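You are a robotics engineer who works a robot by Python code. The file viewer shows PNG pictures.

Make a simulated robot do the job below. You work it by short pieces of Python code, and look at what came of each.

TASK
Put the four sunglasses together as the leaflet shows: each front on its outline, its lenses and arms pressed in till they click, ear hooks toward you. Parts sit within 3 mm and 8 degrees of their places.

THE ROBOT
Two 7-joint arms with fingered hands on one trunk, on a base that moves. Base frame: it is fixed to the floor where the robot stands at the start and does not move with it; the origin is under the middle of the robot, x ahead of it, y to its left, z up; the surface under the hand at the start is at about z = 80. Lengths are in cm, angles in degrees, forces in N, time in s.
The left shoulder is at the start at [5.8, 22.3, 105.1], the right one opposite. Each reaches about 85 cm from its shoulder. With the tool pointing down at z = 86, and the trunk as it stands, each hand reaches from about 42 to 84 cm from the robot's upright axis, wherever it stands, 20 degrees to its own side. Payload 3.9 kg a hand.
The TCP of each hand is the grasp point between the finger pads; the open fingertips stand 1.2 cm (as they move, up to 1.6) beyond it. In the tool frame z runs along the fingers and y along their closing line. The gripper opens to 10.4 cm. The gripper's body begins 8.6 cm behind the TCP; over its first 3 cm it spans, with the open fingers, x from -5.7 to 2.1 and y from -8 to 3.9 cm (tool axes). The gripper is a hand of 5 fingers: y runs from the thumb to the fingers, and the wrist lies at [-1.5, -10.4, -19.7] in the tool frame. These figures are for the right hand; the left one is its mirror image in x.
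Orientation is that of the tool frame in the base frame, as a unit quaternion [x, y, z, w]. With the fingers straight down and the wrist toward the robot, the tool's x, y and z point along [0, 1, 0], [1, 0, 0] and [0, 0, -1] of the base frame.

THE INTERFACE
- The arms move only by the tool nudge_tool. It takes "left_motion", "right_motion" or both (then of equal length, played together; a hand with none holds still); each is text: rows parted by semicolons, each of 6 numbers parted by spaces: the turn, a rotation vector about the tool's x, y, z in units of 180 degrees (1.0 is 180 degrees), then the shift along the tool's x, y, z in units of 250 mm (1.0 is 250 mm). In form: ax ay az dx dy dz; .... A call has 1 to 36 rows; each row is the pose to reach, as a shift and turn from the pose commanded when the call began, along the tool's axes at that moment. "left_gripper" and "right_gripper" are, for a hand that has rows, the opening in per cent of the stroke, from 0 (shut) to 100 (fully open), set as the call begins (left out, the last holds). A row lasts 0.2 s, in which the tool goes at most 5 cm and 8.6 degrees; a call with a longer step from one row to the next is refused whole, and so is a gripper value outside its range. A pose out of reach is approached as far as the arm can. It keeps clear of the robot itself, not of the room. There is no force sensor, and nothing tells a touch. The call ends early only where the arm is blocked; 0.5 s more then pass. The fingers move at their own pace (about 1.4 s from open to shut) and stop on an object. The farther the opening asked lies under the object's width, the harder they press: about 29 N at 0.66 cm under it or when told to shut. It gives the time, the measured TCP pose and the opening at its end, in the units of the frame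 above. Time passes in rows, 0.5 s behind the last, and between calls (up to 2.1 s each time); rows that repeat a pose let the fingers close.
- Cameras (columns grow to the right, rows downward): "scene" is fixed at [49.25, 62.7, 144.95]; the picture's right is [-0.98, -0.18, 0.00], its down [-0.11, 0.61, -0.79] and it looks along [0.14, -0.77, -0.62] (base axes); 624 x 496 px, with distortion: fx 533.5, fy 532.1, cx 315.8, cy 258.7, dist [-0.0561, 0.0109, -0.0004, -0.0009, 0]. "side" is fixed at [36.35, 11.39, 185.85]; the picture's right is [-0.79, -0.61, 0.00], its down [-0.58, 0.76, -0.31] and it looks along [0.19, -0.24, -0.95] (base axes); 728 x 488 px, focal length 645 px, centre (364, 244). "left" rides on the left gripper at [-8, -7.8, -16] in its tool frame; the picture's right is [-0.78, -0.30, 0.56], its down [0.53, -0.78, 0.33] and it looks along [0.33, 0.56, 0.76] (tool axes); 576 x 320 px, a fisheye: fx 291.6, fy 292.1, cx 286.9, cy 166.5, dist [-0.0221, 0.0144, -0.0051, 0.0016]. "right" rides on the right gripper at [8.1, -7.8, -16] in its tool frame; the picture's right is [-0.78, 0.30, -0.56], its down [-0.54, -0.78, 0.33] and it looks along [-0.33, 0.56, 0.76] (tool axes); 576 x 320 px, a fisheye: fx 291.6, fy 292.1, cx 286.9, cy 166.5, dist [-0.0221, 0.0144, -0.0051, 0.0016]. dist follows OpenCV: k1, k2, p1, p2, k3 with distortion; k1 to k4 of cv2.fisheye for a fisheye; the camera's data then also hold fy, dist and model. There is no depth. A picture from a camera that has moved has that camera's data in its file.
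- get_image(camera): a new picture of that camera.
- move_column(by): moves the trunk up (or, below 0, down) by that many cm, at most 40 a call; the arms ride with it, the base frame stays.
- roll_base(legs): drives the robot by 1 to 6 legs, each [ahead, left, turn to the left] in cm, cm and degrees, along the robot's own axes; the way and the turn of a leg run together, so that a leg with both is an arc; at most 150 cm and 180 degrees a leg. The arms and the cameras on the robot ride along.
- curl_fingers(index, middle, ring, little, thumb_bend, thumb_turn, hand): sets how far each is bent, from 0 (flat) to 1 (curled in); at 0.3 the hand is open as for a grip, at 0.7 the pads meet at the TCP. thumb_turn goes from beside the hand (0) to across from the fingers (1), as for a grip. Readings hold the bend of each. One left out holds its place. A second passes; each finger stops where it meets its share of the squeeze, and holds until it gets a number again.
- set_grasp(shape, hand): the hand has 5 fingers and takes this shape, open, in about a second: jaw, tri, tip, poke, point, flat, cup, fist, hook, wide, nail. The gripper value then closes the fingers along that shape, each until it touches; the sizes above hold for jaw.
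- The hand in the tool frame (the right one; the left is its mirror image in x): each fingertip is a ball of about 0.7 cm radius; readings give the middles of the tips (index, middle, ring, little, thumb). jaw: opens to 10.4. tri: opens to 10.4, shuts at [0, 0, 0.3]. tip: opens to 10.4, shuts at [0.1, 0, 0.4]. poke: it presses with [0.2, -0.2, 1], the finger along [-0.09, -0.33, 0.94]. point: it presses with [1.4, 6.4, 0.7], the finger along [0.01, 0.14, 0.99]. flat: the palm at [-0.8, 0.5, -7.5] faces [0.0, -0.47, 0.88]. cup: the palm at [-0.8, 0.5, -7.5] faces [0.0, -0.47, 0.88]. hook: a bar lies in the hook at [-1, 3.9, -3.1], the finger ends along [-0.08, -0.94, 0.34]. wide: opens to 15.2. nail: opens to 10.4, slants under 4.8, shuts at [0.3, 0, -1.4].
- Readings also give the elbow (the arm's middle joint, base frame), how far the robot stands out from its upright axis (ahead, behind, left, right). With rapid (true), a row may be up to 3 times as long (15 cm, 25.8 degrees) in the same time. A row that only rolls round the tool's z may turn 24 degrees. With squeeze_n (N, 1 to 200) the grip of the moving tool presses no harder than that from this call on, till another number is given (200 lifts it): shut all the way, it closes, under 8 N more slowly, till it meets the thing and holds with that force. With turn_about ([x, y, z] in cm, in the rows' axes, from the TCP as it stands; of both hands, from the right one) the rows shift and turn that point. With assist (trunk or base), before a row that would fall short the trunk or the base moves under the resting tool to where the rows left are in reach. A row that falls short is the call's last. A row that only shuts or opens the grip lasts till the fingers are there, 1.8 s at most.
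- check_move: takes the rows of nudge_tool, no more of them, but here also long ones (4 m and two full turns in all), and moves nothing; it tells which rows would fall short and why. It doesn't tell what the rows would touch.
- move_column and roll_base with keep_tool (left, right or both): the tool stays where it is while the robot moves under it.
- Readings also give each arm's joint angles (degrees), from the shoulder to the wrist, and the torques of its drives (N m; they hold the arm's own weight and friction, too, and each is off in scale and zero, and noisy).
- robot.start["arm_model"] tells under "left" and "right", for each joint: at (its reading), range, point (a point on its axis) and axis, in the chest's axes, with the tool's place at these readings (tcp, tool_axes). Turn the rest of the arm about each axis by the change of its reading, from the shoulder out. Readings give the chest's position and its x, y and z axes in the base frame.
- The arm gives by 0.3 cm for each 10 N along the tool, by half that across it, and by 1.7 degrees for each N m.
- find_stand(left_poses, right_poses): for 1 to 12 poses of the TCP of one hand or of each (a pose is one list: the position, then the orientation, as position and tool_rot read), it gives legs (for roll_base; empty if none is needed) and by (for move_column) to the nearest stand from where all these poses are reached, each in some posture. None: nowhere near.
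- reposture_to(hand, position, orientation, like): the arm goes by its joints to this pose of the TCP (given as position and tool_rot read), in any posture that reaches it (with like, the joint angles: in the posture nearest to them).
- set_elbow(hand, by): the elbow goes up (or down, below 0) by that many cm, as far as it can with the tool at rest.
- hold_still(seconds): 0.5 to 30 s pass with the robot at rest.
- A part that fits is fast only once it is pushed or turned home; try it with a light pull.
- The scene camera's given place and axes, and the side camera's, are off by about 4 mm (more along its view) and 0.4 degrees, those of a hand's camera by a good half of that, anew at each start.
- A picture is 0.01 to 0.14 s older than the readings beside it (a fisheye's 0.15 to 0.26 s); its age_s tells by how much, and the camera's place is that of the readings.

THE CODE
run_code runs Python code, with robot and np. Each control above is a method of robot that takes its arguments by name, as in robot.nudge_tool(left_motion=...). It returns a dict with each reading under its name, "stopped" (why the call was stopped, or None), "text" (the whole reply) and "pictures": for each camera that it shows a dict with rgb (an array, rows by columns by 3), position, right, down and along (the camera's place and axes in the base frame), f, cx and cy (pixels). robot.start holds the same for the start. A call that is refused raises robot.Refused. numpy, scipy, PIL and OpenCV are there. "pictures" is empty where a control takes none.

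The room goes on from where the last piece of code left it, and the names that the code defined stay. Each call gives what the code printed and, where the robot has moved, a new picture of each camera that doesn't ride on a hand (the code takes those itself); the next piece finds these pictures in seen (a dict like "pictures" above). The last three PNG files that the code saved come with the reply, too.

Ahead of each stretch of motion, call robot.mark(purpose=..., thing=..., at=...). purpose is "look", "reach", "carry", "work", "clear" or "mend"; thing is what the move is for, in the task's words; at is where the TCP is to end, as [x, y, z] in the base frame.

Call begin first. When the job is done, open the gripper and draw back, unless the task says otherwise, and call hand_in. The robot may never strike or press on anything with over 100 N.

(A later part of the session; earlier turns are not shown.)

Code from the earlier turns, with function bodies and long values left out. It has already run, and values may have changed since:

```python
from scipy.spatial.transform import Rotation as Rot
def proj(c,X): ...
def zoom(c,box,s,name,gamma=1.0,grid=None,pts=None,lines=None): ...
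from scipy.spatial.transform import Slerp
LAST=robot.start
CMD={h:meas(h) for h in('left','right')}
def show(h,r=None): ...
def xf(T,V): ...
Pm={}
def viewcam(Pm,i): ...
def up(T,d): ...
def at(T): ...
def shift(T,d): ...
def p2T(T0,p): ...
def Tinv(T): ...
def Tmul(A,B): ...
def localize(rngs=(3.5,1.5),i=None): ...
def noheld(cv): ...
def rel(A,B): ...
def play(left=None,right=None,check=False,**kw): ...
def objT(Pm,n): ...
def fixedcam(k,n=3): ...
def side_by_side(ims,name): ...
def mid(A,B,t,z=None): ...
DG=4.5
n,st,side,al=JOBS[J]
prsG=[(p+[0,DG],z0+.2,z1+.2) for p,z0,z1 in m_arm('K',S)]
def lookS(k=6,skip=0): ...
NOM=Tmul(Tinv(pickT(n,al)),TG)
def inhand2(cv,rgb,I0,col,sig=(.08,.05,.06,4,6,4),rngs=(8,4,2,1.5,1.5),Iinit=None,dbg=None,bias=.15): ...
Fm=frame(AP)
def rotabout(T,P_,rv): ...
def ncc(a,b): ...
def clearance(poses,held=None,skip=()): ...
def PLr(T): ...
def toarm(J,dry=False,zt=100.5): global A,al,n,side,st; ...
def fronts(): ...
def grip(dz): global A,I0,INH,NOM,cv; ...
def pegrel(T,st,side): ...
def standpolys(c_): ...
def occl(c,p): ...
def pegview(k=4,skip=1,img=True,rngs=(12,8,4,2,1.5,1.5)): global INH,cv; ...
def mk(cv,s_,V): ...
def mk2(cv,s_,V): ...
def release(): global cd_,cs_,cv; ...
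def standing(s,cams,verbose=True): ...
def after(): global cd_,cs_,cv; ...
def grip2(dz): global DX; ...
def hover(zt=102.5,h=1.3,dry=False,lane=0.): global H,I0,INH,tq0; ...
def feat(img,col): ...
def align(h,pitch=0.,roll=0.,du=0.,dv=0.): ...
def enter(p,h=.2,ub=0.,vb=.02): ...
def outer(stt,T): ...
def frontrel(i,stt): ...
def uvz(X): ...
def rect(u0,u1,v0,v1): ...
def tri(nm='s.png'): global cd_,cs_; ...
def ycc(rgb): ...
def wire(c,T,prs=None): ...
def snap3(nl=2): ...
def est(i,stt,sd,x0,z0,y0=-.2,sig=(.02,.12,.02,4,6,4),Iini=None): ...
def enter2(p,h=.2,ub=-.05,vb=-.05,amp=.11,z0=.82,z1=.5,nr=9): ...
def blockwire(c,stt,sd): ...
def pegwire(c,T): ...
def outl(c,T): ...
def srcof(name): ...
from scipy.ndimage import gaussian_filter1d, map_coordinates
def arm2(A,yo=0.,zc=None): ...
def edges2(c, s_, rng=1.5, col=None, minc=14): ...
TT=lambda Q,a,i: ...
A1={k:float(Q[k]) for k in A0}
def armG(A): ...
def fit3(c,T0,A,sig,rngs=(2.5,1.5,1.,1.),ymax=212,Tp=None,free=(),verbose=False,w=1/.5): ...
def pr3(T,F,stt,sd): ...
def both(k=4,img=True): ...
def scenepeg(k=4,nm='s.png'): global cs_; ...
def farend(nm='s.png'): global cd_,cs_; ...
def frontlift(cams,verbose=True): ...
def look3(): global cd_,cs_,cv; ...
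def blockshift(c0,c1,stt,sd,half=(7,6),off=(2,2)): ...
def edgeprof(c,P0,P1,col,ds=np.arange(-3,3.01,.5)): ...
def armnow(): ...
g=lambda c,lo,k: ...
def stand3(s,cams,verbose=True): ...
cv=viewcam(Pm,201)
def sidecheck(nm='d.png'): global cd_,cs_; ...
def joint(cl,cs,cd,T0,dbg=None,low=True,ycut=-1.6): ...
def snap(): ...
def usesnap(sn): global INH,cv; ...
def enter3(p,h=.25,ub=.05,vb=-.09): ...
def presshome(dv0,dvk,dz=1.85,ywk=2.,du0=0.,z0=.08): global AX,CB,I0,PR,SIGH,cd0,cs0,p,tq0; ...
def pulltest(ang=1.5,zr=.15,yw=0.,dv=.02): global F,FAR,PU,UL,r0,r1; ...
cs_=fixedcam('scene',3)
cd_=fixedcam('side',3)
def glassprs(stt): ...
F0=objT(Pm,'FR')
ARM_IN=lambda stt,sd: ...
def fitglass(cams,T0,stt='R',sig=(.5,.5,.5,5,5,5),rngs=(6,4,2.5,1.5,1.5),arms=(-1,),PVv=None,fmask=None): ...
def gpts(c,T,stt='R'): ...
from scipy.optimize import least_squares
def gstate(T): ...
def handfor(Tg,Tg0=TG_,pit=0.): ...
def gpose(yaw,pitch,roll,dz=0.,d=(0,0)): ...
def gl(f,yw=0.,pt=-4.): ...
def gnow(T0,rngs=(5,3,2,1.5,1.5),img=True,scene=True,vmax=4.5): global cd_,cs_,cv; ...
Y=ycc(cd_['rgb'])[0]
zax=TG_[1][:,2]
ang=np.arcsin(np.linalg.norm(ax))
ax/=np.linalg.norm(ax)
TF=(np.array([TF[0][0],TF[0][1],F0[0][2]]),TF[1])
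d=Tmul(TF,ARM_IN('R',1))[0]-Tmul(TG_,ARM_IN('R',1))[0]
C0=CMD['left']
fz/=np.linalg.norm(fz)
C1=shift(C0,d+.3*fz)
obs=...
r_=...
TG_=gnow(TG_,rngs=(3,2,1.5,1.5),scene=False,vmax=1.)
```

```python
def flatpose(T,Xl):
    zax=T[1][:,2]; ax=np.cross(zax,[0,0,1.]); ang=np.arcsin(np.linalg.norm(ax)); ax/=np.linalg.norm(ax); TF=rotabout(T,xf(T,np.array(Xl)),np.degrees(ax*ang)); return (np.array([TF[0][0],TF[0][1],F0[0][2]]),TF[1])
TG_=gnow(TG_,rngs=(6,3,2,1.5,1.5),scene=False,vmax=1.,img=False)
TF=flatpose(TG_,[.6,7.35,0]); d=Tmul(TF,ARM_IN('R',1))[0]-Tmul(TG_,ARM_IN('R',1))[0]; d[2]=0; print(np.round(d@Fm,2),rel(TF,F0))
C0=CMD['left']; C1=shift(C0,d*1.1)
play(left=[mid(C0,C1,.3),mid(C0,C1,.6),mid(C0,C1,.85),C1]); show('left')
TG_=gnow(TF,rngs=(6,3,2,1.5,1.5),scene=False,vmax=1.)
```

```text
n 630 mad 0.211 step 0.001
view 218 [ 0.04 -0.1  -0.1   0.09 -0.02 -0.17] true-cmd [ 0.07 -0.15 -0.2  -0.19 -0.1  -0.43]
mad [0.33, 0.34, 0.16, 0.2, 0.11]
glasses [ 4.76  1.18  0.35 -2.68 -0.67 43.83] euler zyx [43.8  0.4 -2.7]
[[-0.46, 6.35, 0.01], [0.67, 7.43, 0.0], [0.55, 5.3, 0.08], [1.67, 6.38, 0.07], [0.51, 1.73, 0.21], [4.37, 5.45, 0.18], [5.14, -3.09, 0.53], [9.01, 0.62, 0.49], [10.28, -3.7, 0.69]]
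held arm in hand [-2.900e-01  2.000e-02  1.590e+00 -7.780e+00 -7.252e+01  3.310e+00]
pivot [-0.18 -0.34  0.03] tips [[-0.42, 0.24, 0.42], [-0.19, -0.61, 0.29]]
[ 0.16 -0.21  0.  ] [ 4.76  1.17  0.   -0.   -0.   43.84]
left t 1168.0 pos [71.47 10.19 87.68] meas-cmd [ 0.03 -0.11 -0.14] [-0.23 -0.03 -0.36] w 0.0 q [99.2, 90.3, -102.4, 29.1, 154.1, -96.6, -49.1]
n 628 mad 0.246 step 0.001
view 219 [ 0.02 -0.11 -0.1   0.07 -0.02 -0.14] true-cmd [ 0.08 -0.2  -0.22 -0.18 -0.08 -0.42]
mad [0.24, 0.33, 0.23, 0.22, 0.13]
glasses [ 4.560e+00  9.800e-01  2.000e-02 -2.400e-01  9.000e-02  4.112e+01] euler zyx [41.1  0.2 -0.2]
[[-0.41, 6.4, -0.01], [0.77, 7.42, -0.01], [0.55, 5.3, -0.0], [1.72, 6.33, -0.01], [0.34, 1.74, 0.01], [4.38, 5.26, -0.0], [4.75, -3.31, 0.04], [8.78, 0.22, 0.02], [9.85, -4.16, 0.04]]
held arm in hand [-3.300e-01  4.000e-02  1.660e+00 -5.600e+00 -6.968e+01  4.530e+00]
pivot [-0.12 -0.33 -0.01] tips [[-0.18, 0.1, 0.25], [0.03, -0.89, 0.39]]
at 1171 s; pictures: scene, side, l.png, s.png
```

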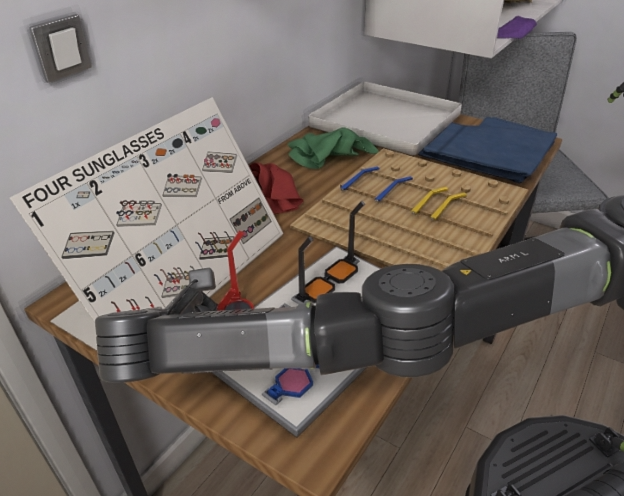

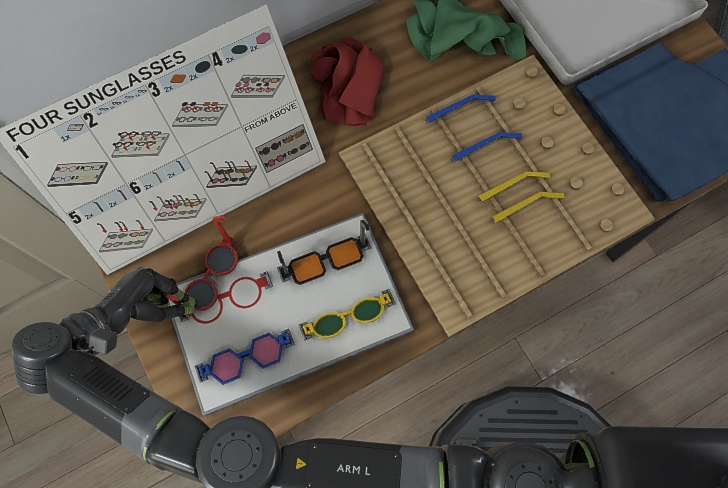

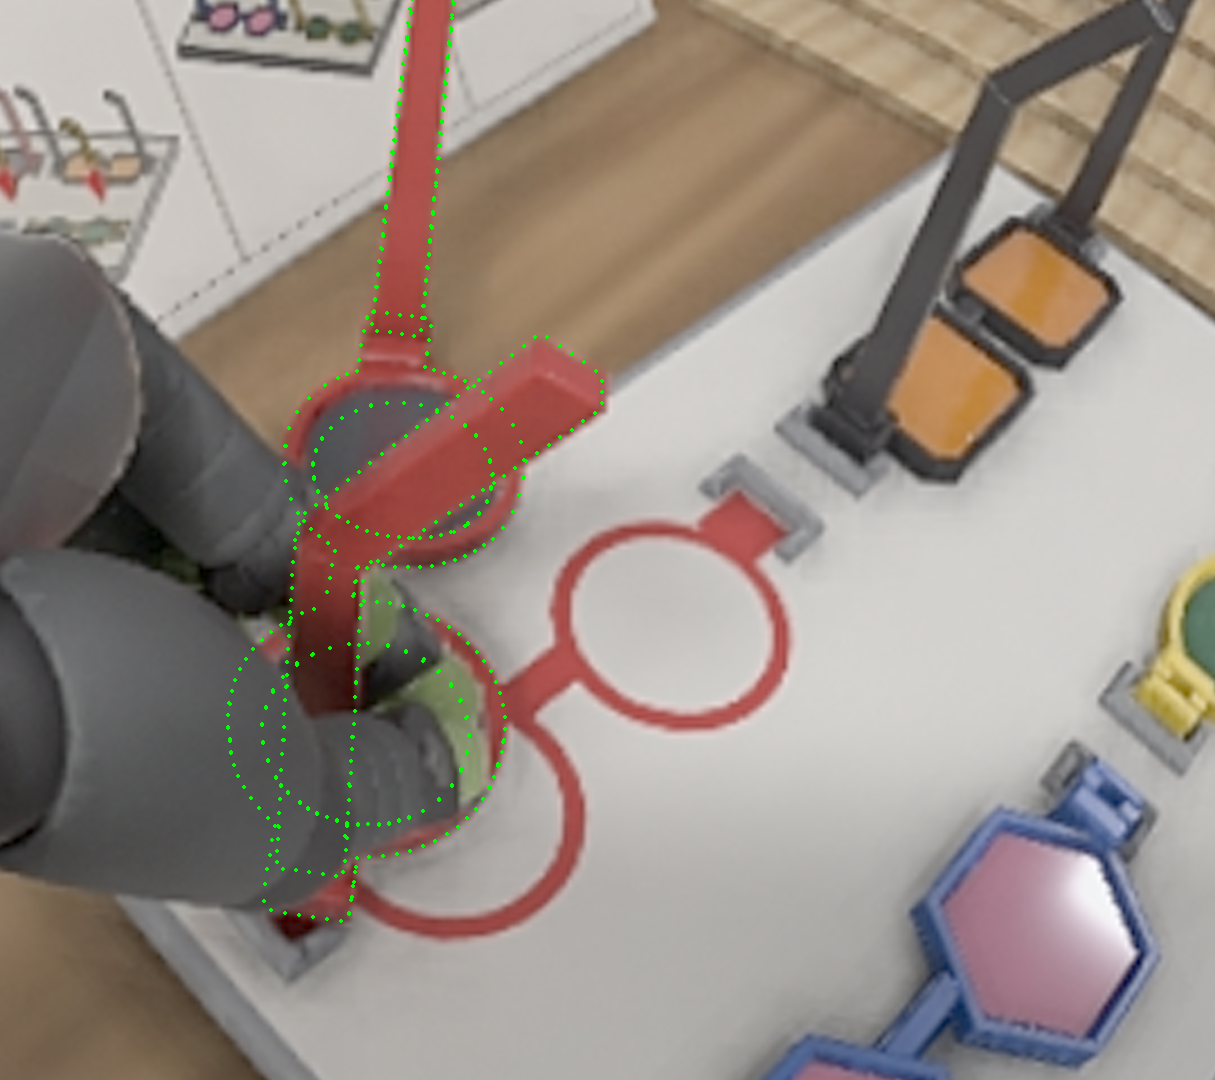

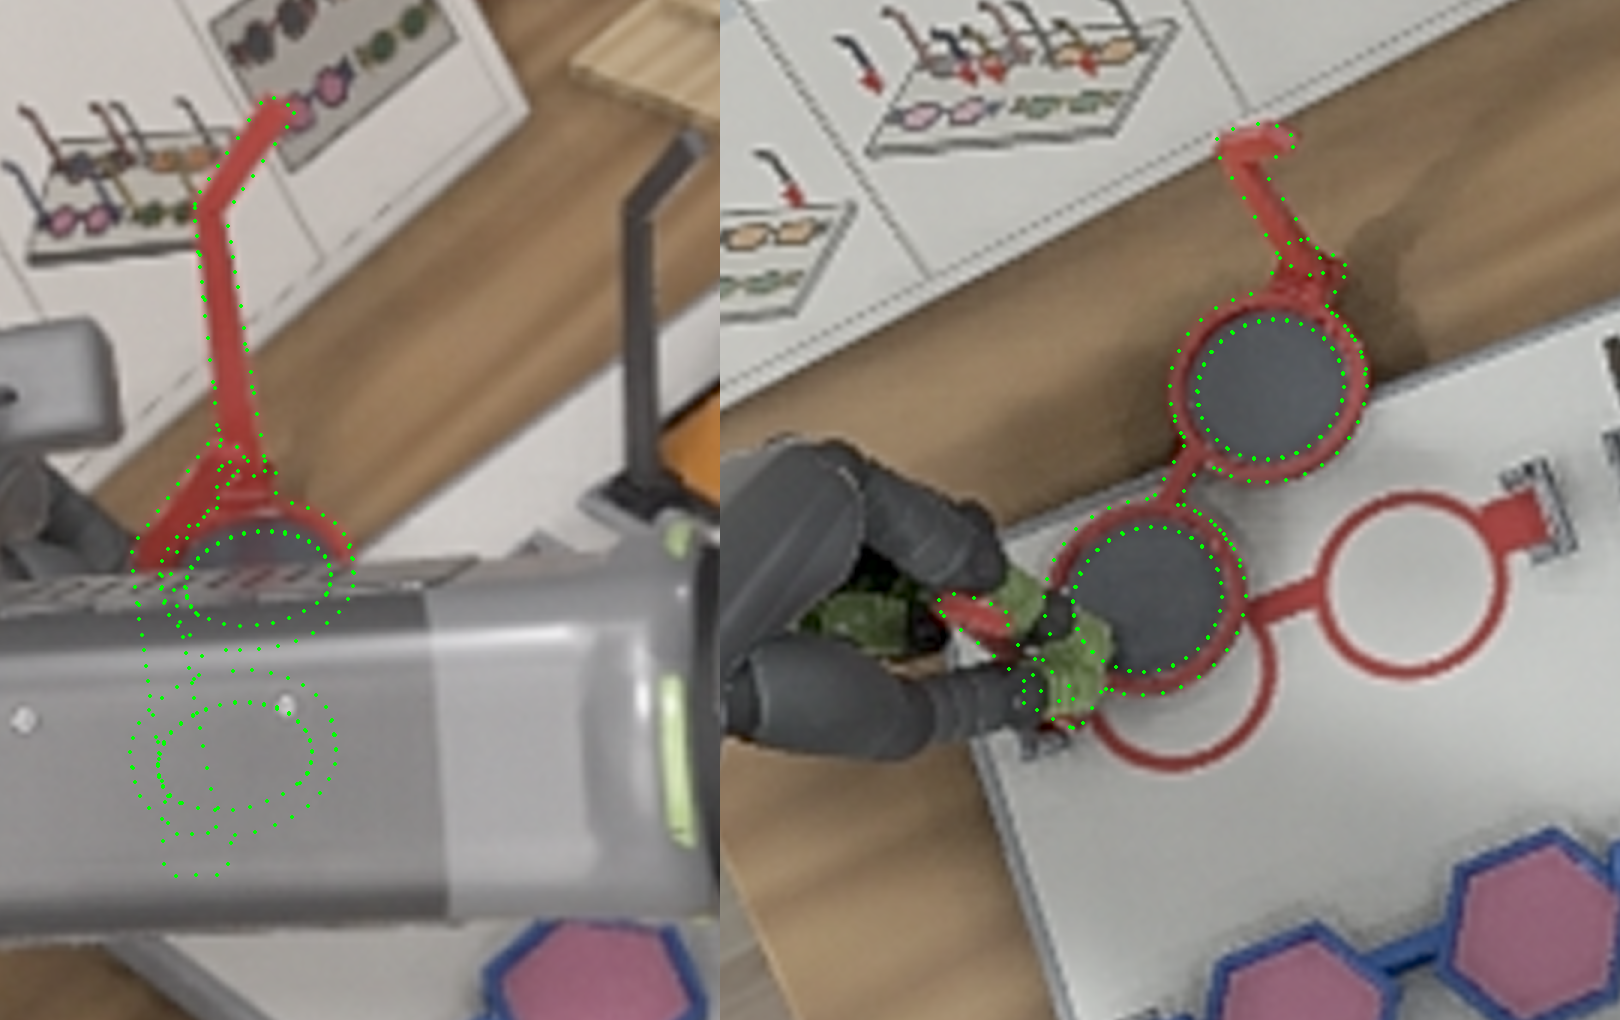

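```python
TF=flatpose(TG_,[.6,7.35,0]); Aflat=Tmul(TF,ARM_IN('R',1)); C1=CMD['left']
H2=shift(Tmul(Aflat,Tinv(NOM)),[0,.12,.18]); sl=Slerp([0,1],Rot.from_matrix([C1[1],H2[1]]))
fs=[0,0,0,.03,.09,.18,.28,.38,.48,.58,.68,.78,.87,.94,.99,1,1,1]; gs=[0,0,.2,.5,.8,1]+[1]*12
P_=[(C1[0]+(H2[0]-C1[0])*g_,sl(f).as_matrix()) for f,g_ in zip(fs,gs)]
print([np.round(rel(Tmul(Tinv(shift(T_,[.04,-.15,-.2])),Aflat),NOM)[[0,2,4]],1).tolist() for T_ in P_[::2]])
robot.mark(purpose='mend',thing='red sunglasses',at=at(H2)); play(left=P_,lg=24,check=True); show('left'); print(LAST['left_elbow'])
TG_=gnow(TF,rngs=(6,3,2,1.5,1.5),vmax=4.)
tp=xf(cv['pose'],np.array(LAST['left_fingertips'])); A_=Tmul(TG_,ARM_IN('R',1)); print('tips in arm frame',np.round((tp[[0,4]]-A_[0])@A_[1],2).tolist())
```

```text
[[-0.2, 1.6, -69.3], [-0.2, 1.3, -69.3], [0.1, 0.4, -63.0], [0.1, 0.0, -49.9], [0.1, 0.0, -36.0], [0.0, 0.0, -22.2], [-0.0, 0.0, -9.0], [-0.0, 0.0, -0.7], [-0.0, 0.0, -0.0]]
left t 1176.8 pos [72.59 11.47 87.79] meas-cmd [ 0.02 -0.02 -0.12] [ 0.02 -0.33  0.02] w 2.66 q [76.1, 126.5, -93.5, 98.6, 133.5, -9.4, 25.1]
[31.79, 32.6, 112.05]
view 220 [0. 0. 0. 0. 0. 0.] true-cmd [ 0.13  0.05 -0.1   0.01 -0.32  0.01]
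mad [0.5, 0.57, 0.68, 0.53, 0.16, 0.13]
glasses [ 4.62  1.08  0.06 -0.7  -0.13 41.09] euler zyx [41.1  0.1 -0.7]
[[-0.35, 6.5, -0.03], [0.83, 7.53, -0.03], [0.6, 5.41, -0.01], [1.78, 6.44, -0.02], [0.39, 1.85, 0.02], [4.43, 5.37, 0.01], [4.8, -3.2, 0.1], [8.84, 0.32, 0.09], [9.9, -4.06, 0.15]]
held arm in hand [-0.04  0.11 -0.03 -0.64  0.03  0.43]
pivot [-0.07 -0.22 -0.03] tips [[-0.02, 1.83, 0.4], [0.01, -2.12, 0.22]]
tips in arm frame [[1.92, -0.14, 0.07], [-2.03, -0.16, -0.04]]
at 1180 s; pictures: scene, side, l.png, s.png
```

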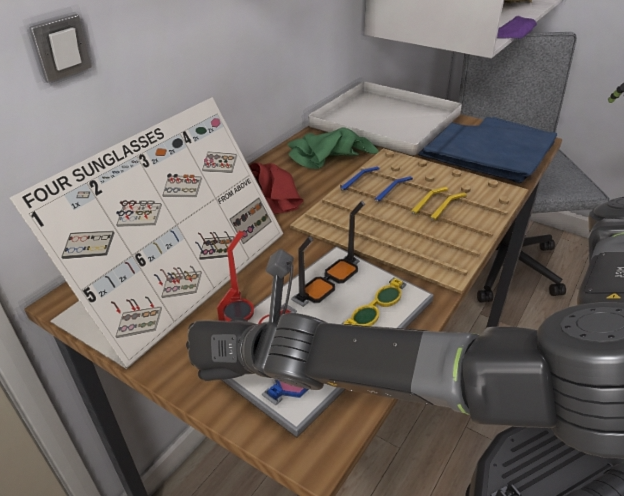

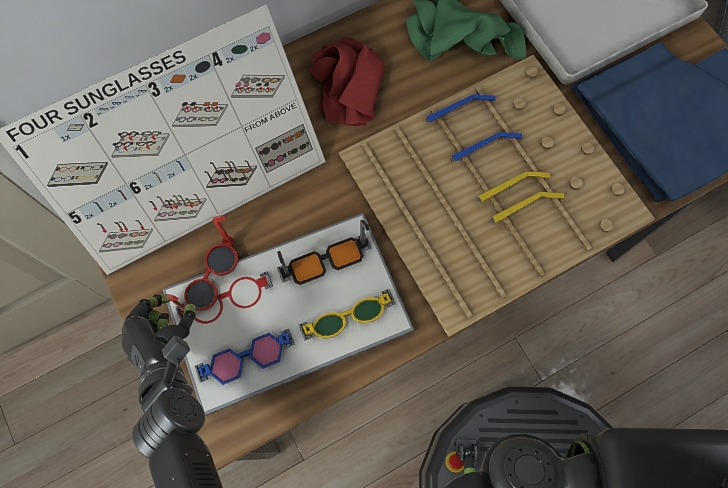

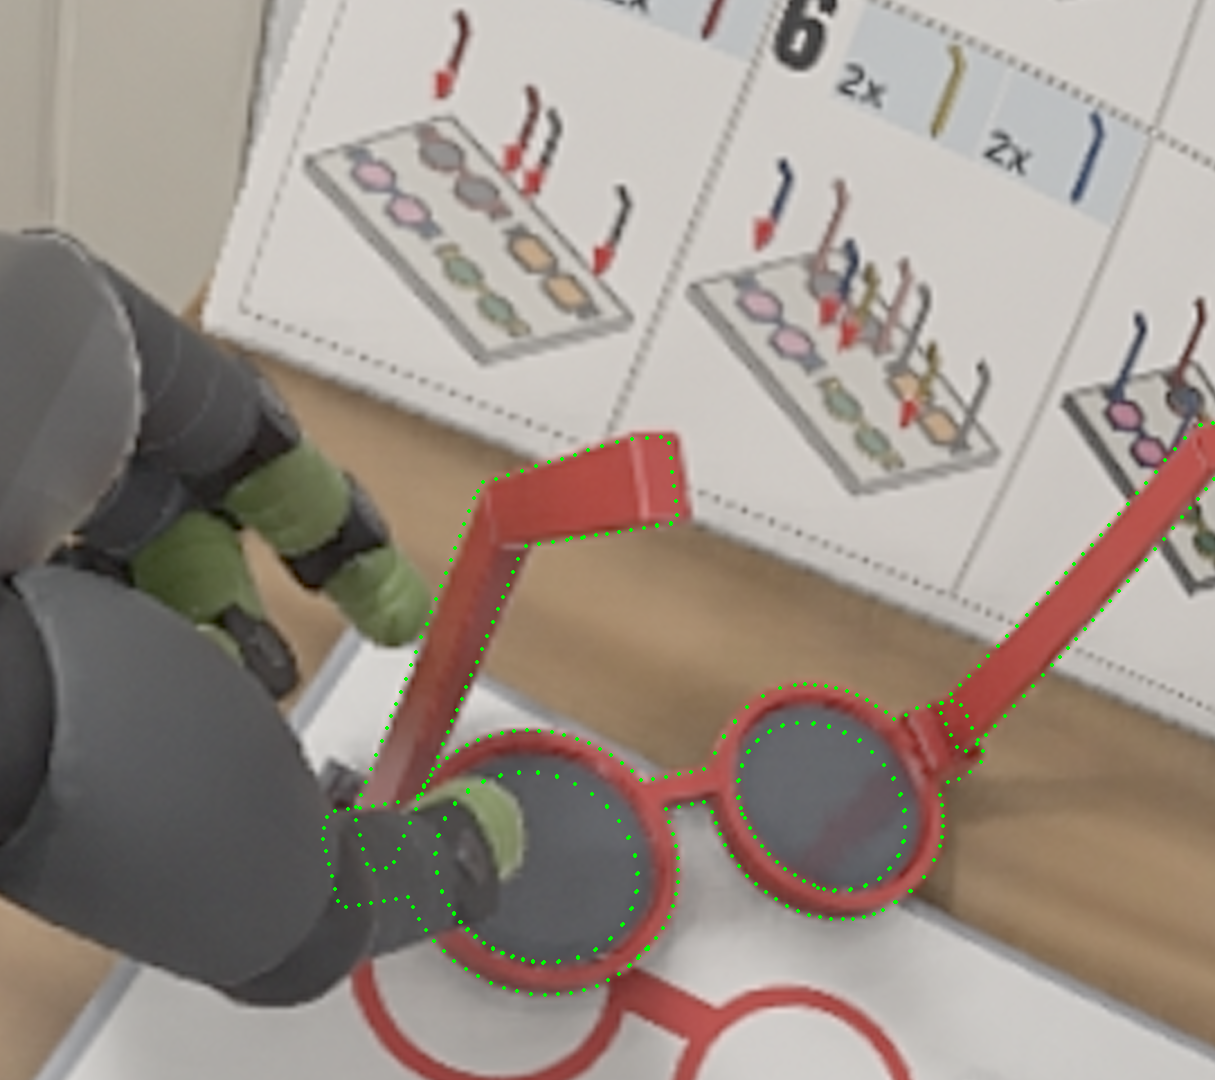

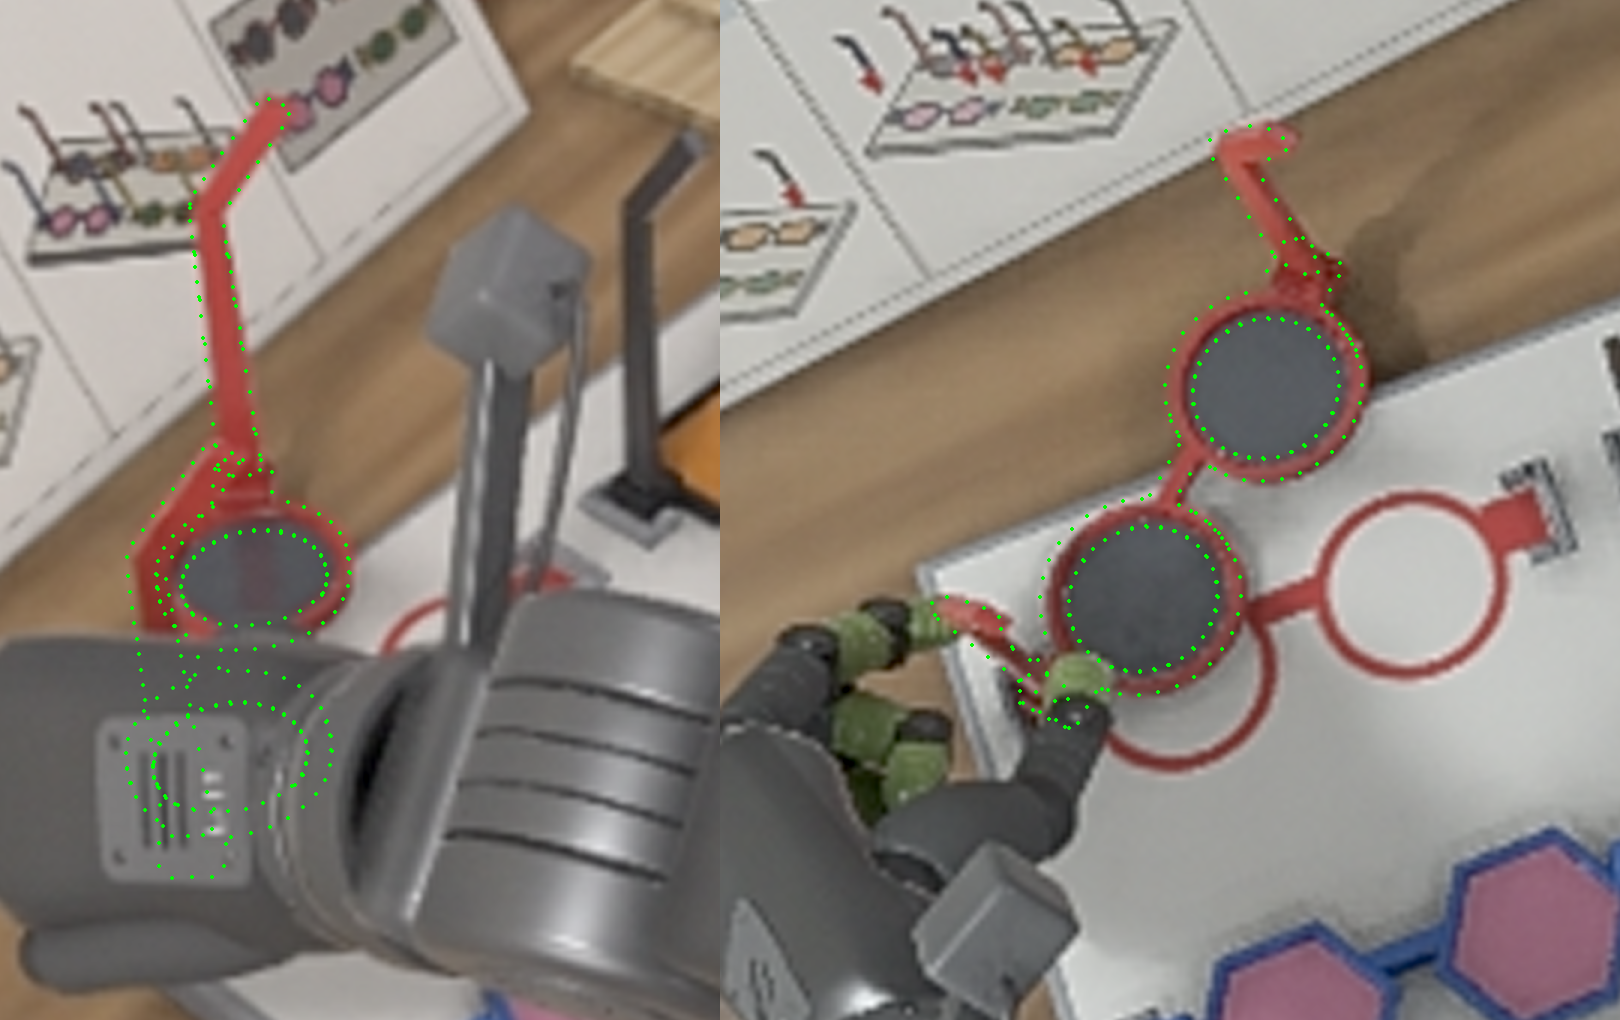

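```python
cn=noheld(cv); cn.pop('discs',None)
Tl=fitglass([cn],TG_,st,rngs=(3,2,1.5,1.5),fmask=lambda c,X:X[:,1]>4.); print('front+far arm',rel(Tmul(Tinv(cv['pose']),Tmul(Tl,ARM_IN('R',1))),NOM))
Ta,s_,r=fit3(cn,Tmul(Tl,ARM_IN('R',1)),A1,(.1,.05,.1,2,2,2),rngs=(3,2,1.5,1,1),ymax=236); print('near arm',rel(Tmul(Tinv(cv['pose']),Ta),NOM))
I=inhand2(cv,cv['rgb'],Tmul(Tinv(cv['pose']),Tmul(Tl,ARM_IN('R',1))),'Rm',sig=(.1,.05,.1,2,2,2),rngs=(4,2,1.5,1.5)); print('old',rel(I,NOM))
c201=viewcam(Pm,201); Tp=(xf(objT(Pm,'a6'),np.array([0,-DG,-.2])),objT(Pm,'a6')[1]); Tp3,_,_=fit3(noheld(c201),Tp,A1,(.1,.05,.1,2,2,2),rngs=(3,2,1.5,1,1),ymax=236); print('at the pick, before the 0.1 drop',rel(Tmul(Tinv(c201['pose']),Tp3),NOM),rel(Tmul(Tinv(c201['pose']),Tp),NOM))
```

```text
mad [0.15, 0.22]
front+far arm [-0.04  0.1  -0.06 -0.42 -0.15  0.42]
near arm [-0.13  0.06 -0.02  0.33  0.31  1.1 ]
old [ 0.04  0.07 -0.18 -0.81 -0.95 -0.06]
at the pick, before the 0.1 drop [-0.07  0.05 -0.02  0.57 -0.93  1.08] [ 0.07  0.04 -0.11  0.01 -0.05  0.  ]
at 1180 s; pictures: none, as the robot has not moved
```

```python
C0=CMD['left']; X=Tmul(TF,ARM_IN('R',1))[0]; xg=TF[1][:,0]
C1=up(rotabout(C0,X,xg*-1.5),.75)
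robot.mark(purpose='mend',thing='red sunglasses',at=at(C1))
play(left=[C0]*3,lg=0,squeeze_n=10)
play(left=[mid(C0,C1,.25),mid(C0,C1,.6),mid(C0,C1,.9),C1]); show('left')
def gnow2(T0,rngs=(8,4,2,1.5,1.5),img=True):
    # glasses from the fixed cameras and the hand camera, whose own small offset is free
    global cv,cs_,cd_
    c,fr=lookS(1,1); c['skip']=['F'+st]; c['held']=[(prsG,Tmul(Tinv(c['pose']),Tmul(T0,ARM_IN(st,side))))]; c['discs']=standpolys(c); cd_=fixedcam('side',1); cs_=fixedcam('scene',1); cv=localize(); cn=noheld(cv); cn.pop('discs',None)
    Tl=fitglass([cn],T0,st,rngs=(14,)+rngs,fmask=lambda c,X:X[:,1]>4.); Tw=fitglass([cs_,cd_],Tl,st,sig=(.2,.2,.15,1,1,1.5),rngs=(3,2,1.5,1.5),fmask=lambda c,X:X[:,1]>(4. if c['name']=='side' else 0))
    print('left cam',np.round(Rot.from_matrix(F0[1].T@Tl[1]).as_euler('ZYX',degrees=True),1),'in hand',rel(Tmul(Tinv(cv['pose']),Tmul(Tl,ARM_IN(st,side))),NOM)); gstate(Tw)
    if img: zoom(cv,(200,100,470,310),5,'l.png',.6,pts=gpts(cv,Tl)); side_by_side([zoom(cs_,(195,215,315,385),6,None,.7,pts=gpts(cs_,Tw)),zoom(cd_,(140,195,290,365),6,None,.7,pts=gpts(cd_,Tw))],'s.png')
    return Tw,Tl
TG_,Tl=gnow2(up(rotabout(TF,X,xg*-1.5),.7))
```

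```text
left t 1184.6 pos [72.5  11.46 88.56] meas-cmd [-0.06 -0.04 -0.09] [ 0.15 -0.11  0.05] w 0.78 q [78.1, 127.3, -93.6, 98.6, 133.9, -10.8, 24.8]
view 221 [0. 0. 0. 0. 0. 0.] true-cmd [-0.05  0.03 -0.07  0.12 -0.17  0.02]
mad [0.16, 0.22]
mad [0.3, 0.22, 0.22, 0.17]
left cam [41.8 -0.3  3.7] in hand [ 0.07  0.05 -0.    5.08 -0.63 -0.05]
glasses [ 4.27  1.39  0.37  3.7   1.08 42.15] euler zyx [42.2 -0.3  3.8]
[[-0.79, 6.71, 0.85], [0.37, 7.75, 0.86], [0.18, 5.64, 0.76], [1.34, 6.68, 0.77], [0.04, 2.07, 0.58], [4.01, 5.67, 0.61], [4.53, -2.88, 0.14], [8.5, 0.71, 0.17], [9.64, -3.64, -0.1]]
held arm in hand [-0.08  0.05 -0.03  5.18 -1.02 -0.1 ]
at 1187 s; pictures: scene, side, l.png, s.png
```

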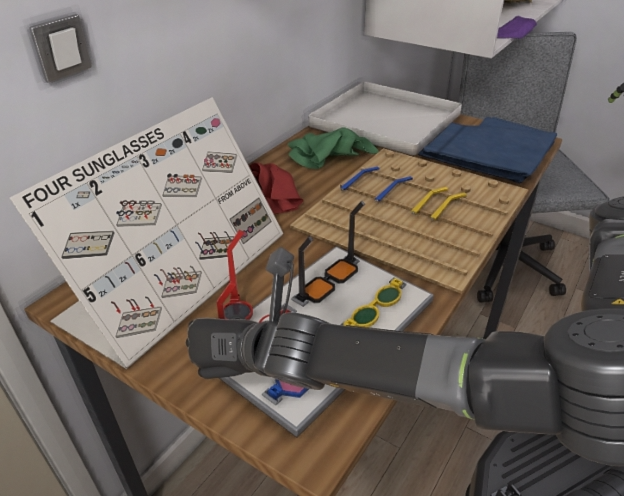

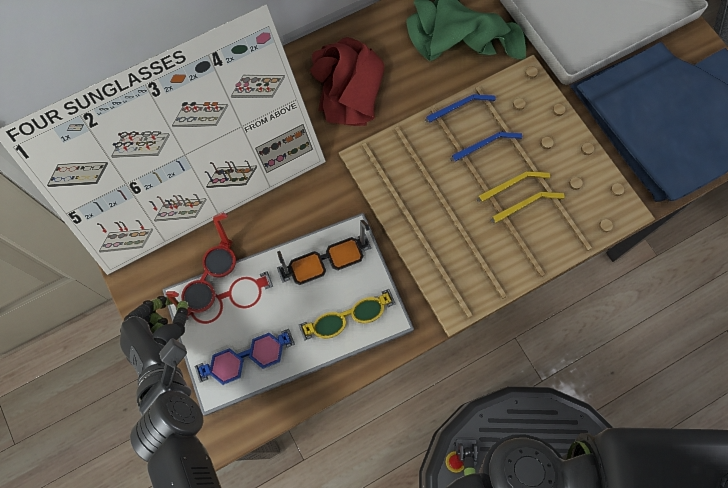

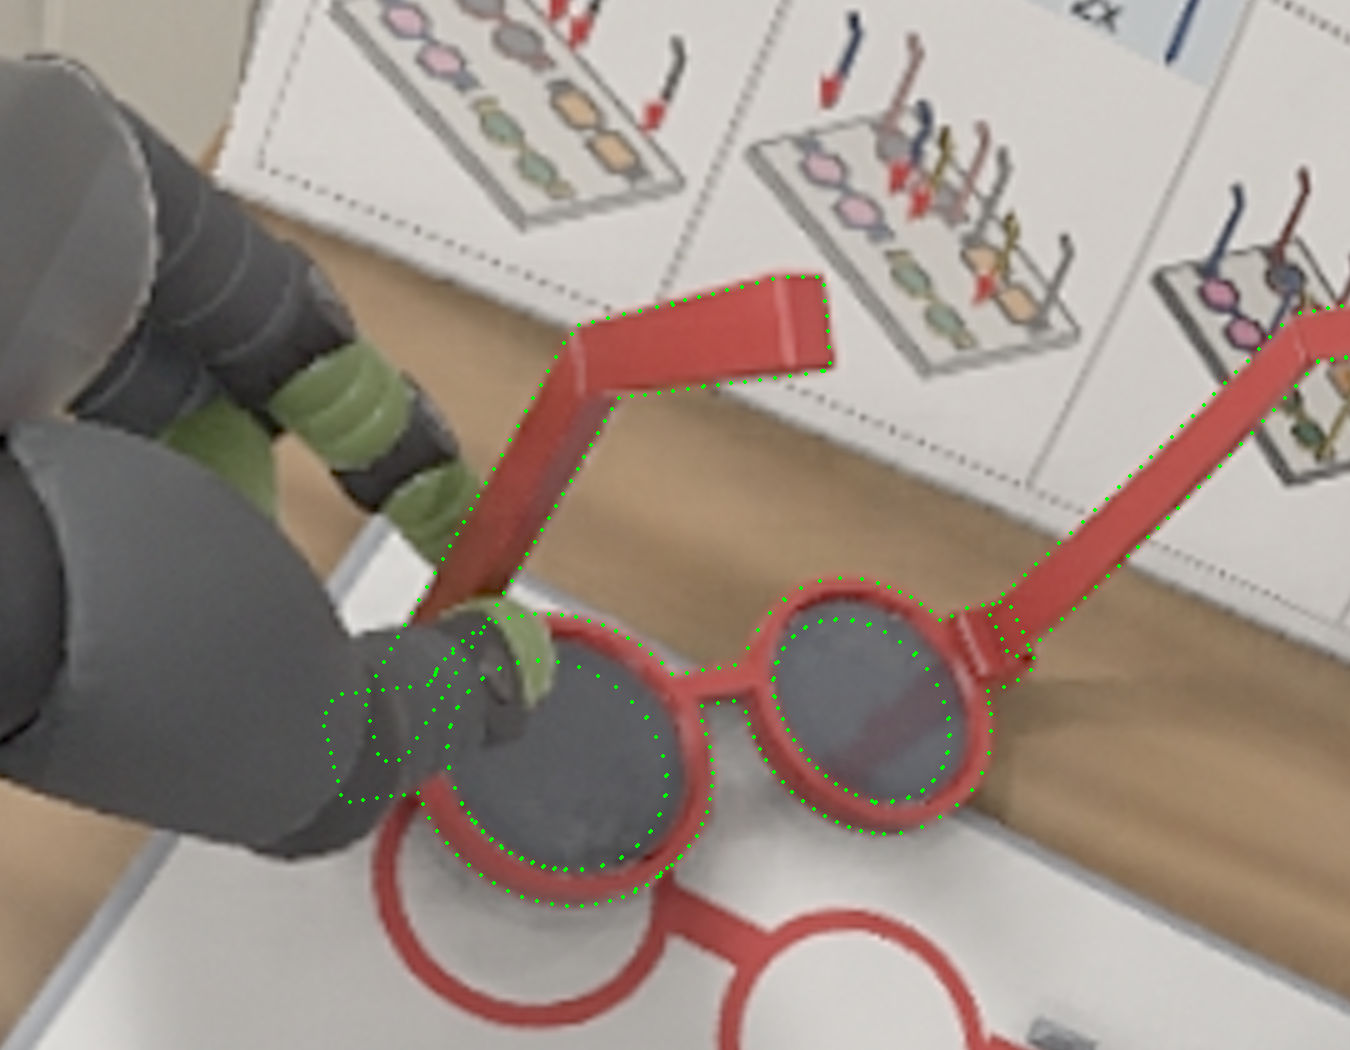

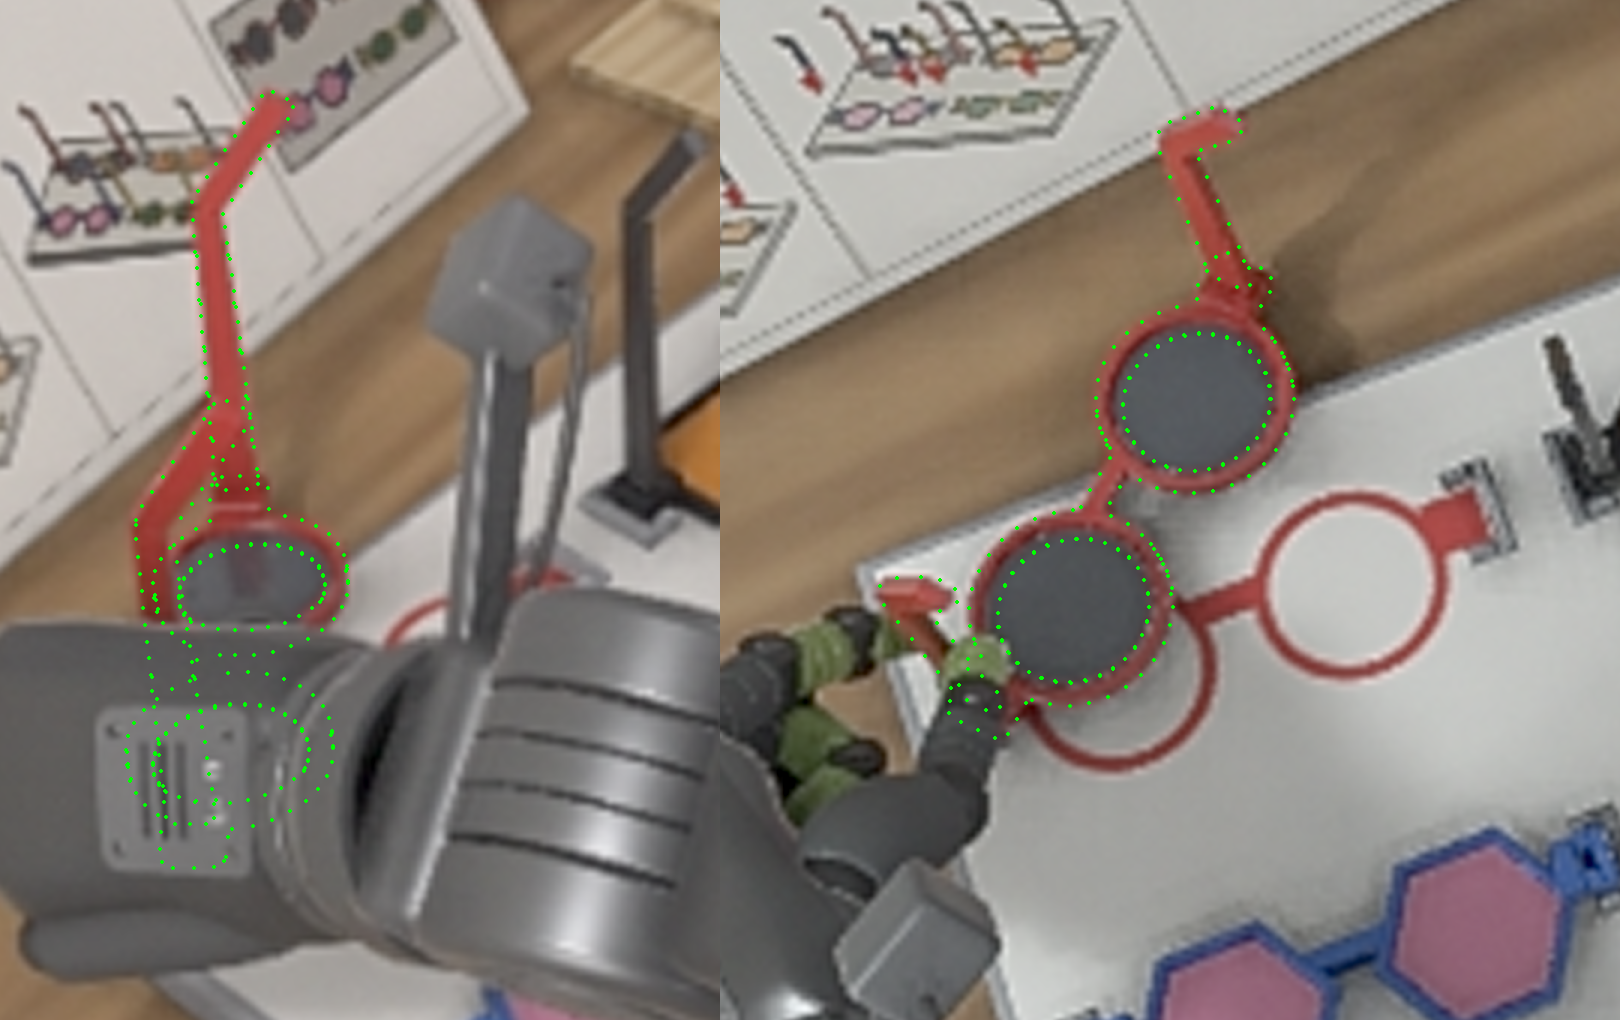

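```python
def moveglass(T0,Tg,fs,dyaw=None,extra=(0,0,0)):
    C0=CMD['left']; X0=Tmul(T0,ARM_IN(st,side))[0]; X1=Tmul(Tg,ARM_IN(st,side))[0]; yw=lambda T:Rot.from_matrix(F0[1].T@T[1]).as_euler('ZYX',degrees=True)[0]
    dy=yw(Tg)-yw(T0) if dyaw is None else dyaw; print('pinch moves',np.round((X1-X0)@Fm,2),'yaw',round(dy,1))
    return [shift(rotabout(C0,X0,[0,0,dy*f]),(X1-X0+np.array(extra))*f) for f in fs]
Tg=gpose(14,2.5,0,.6,(0,-.2)); P_=moveglass(TG_,Tg,[.03,.1,.2,.31,.42,.53,.64,.75,.86,.95,1,1],extra=(0,.1,.05))
robot.mark(purpose='mend',thing='red sunglasses',at=at(P_[-1])); play(left=P_,check=True); show('left'); print(LAST['left_elbow'])
TG_,Tl=gnow2(gpose(18,2.5,0,.6,(0,-.2)))
```

```text
pinch moves [ 0.27 -0.19 -0.22] yaw -28.2
left t 1190.7 pos [72.7  11.23 88.5 ] meas-cmd [-0.11  0.01  0.02] [-0.23 -0.18 -0.12] w 0.78 q [107.1, 117.3, -100.4, 71.7, 142.2, -53.3, -9.2]
[35.8, 31.34, 102.94]
n 154 mad 0.159 step 0.0
view 222 [-0.02 -0.02 -0.03  0.08 -0.01 -0.06] true-cmd [-0.05 -0.02  0.04 -0.11 -0.2  -0.11]
mad [0.18, 0.2]
mad [0.14, 0.17, 0.16, 0.35]
left cam [14.5 -0.8  3. ] in hand [ 0.09  0.05 -0.05  4.51 -1.7  -0.58]
glasses [ 1.94 -0.03  0.4   2.98 -0.49 14.99] euler zyx [15.  -0.9  2.9]
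[[-0.13, 7.01, 0.77], [1.37, 7.42, 0.79], [0.24, 5.62, 0.7], [1.75, 6.02, 0.72], [-1.52, 2.51, 0.53], [3.66, 3.89, 0.61], [0.22, -3.95, 0.19], [5.4, -2.57, 0.28], [4.42, -6.96, 0.04]]
held arm in hand [ 0.02  0.05 -0.05  4.45 -2.12 -0.63]
at 1193 s; pictures: scene, side, l.png, s.png
```

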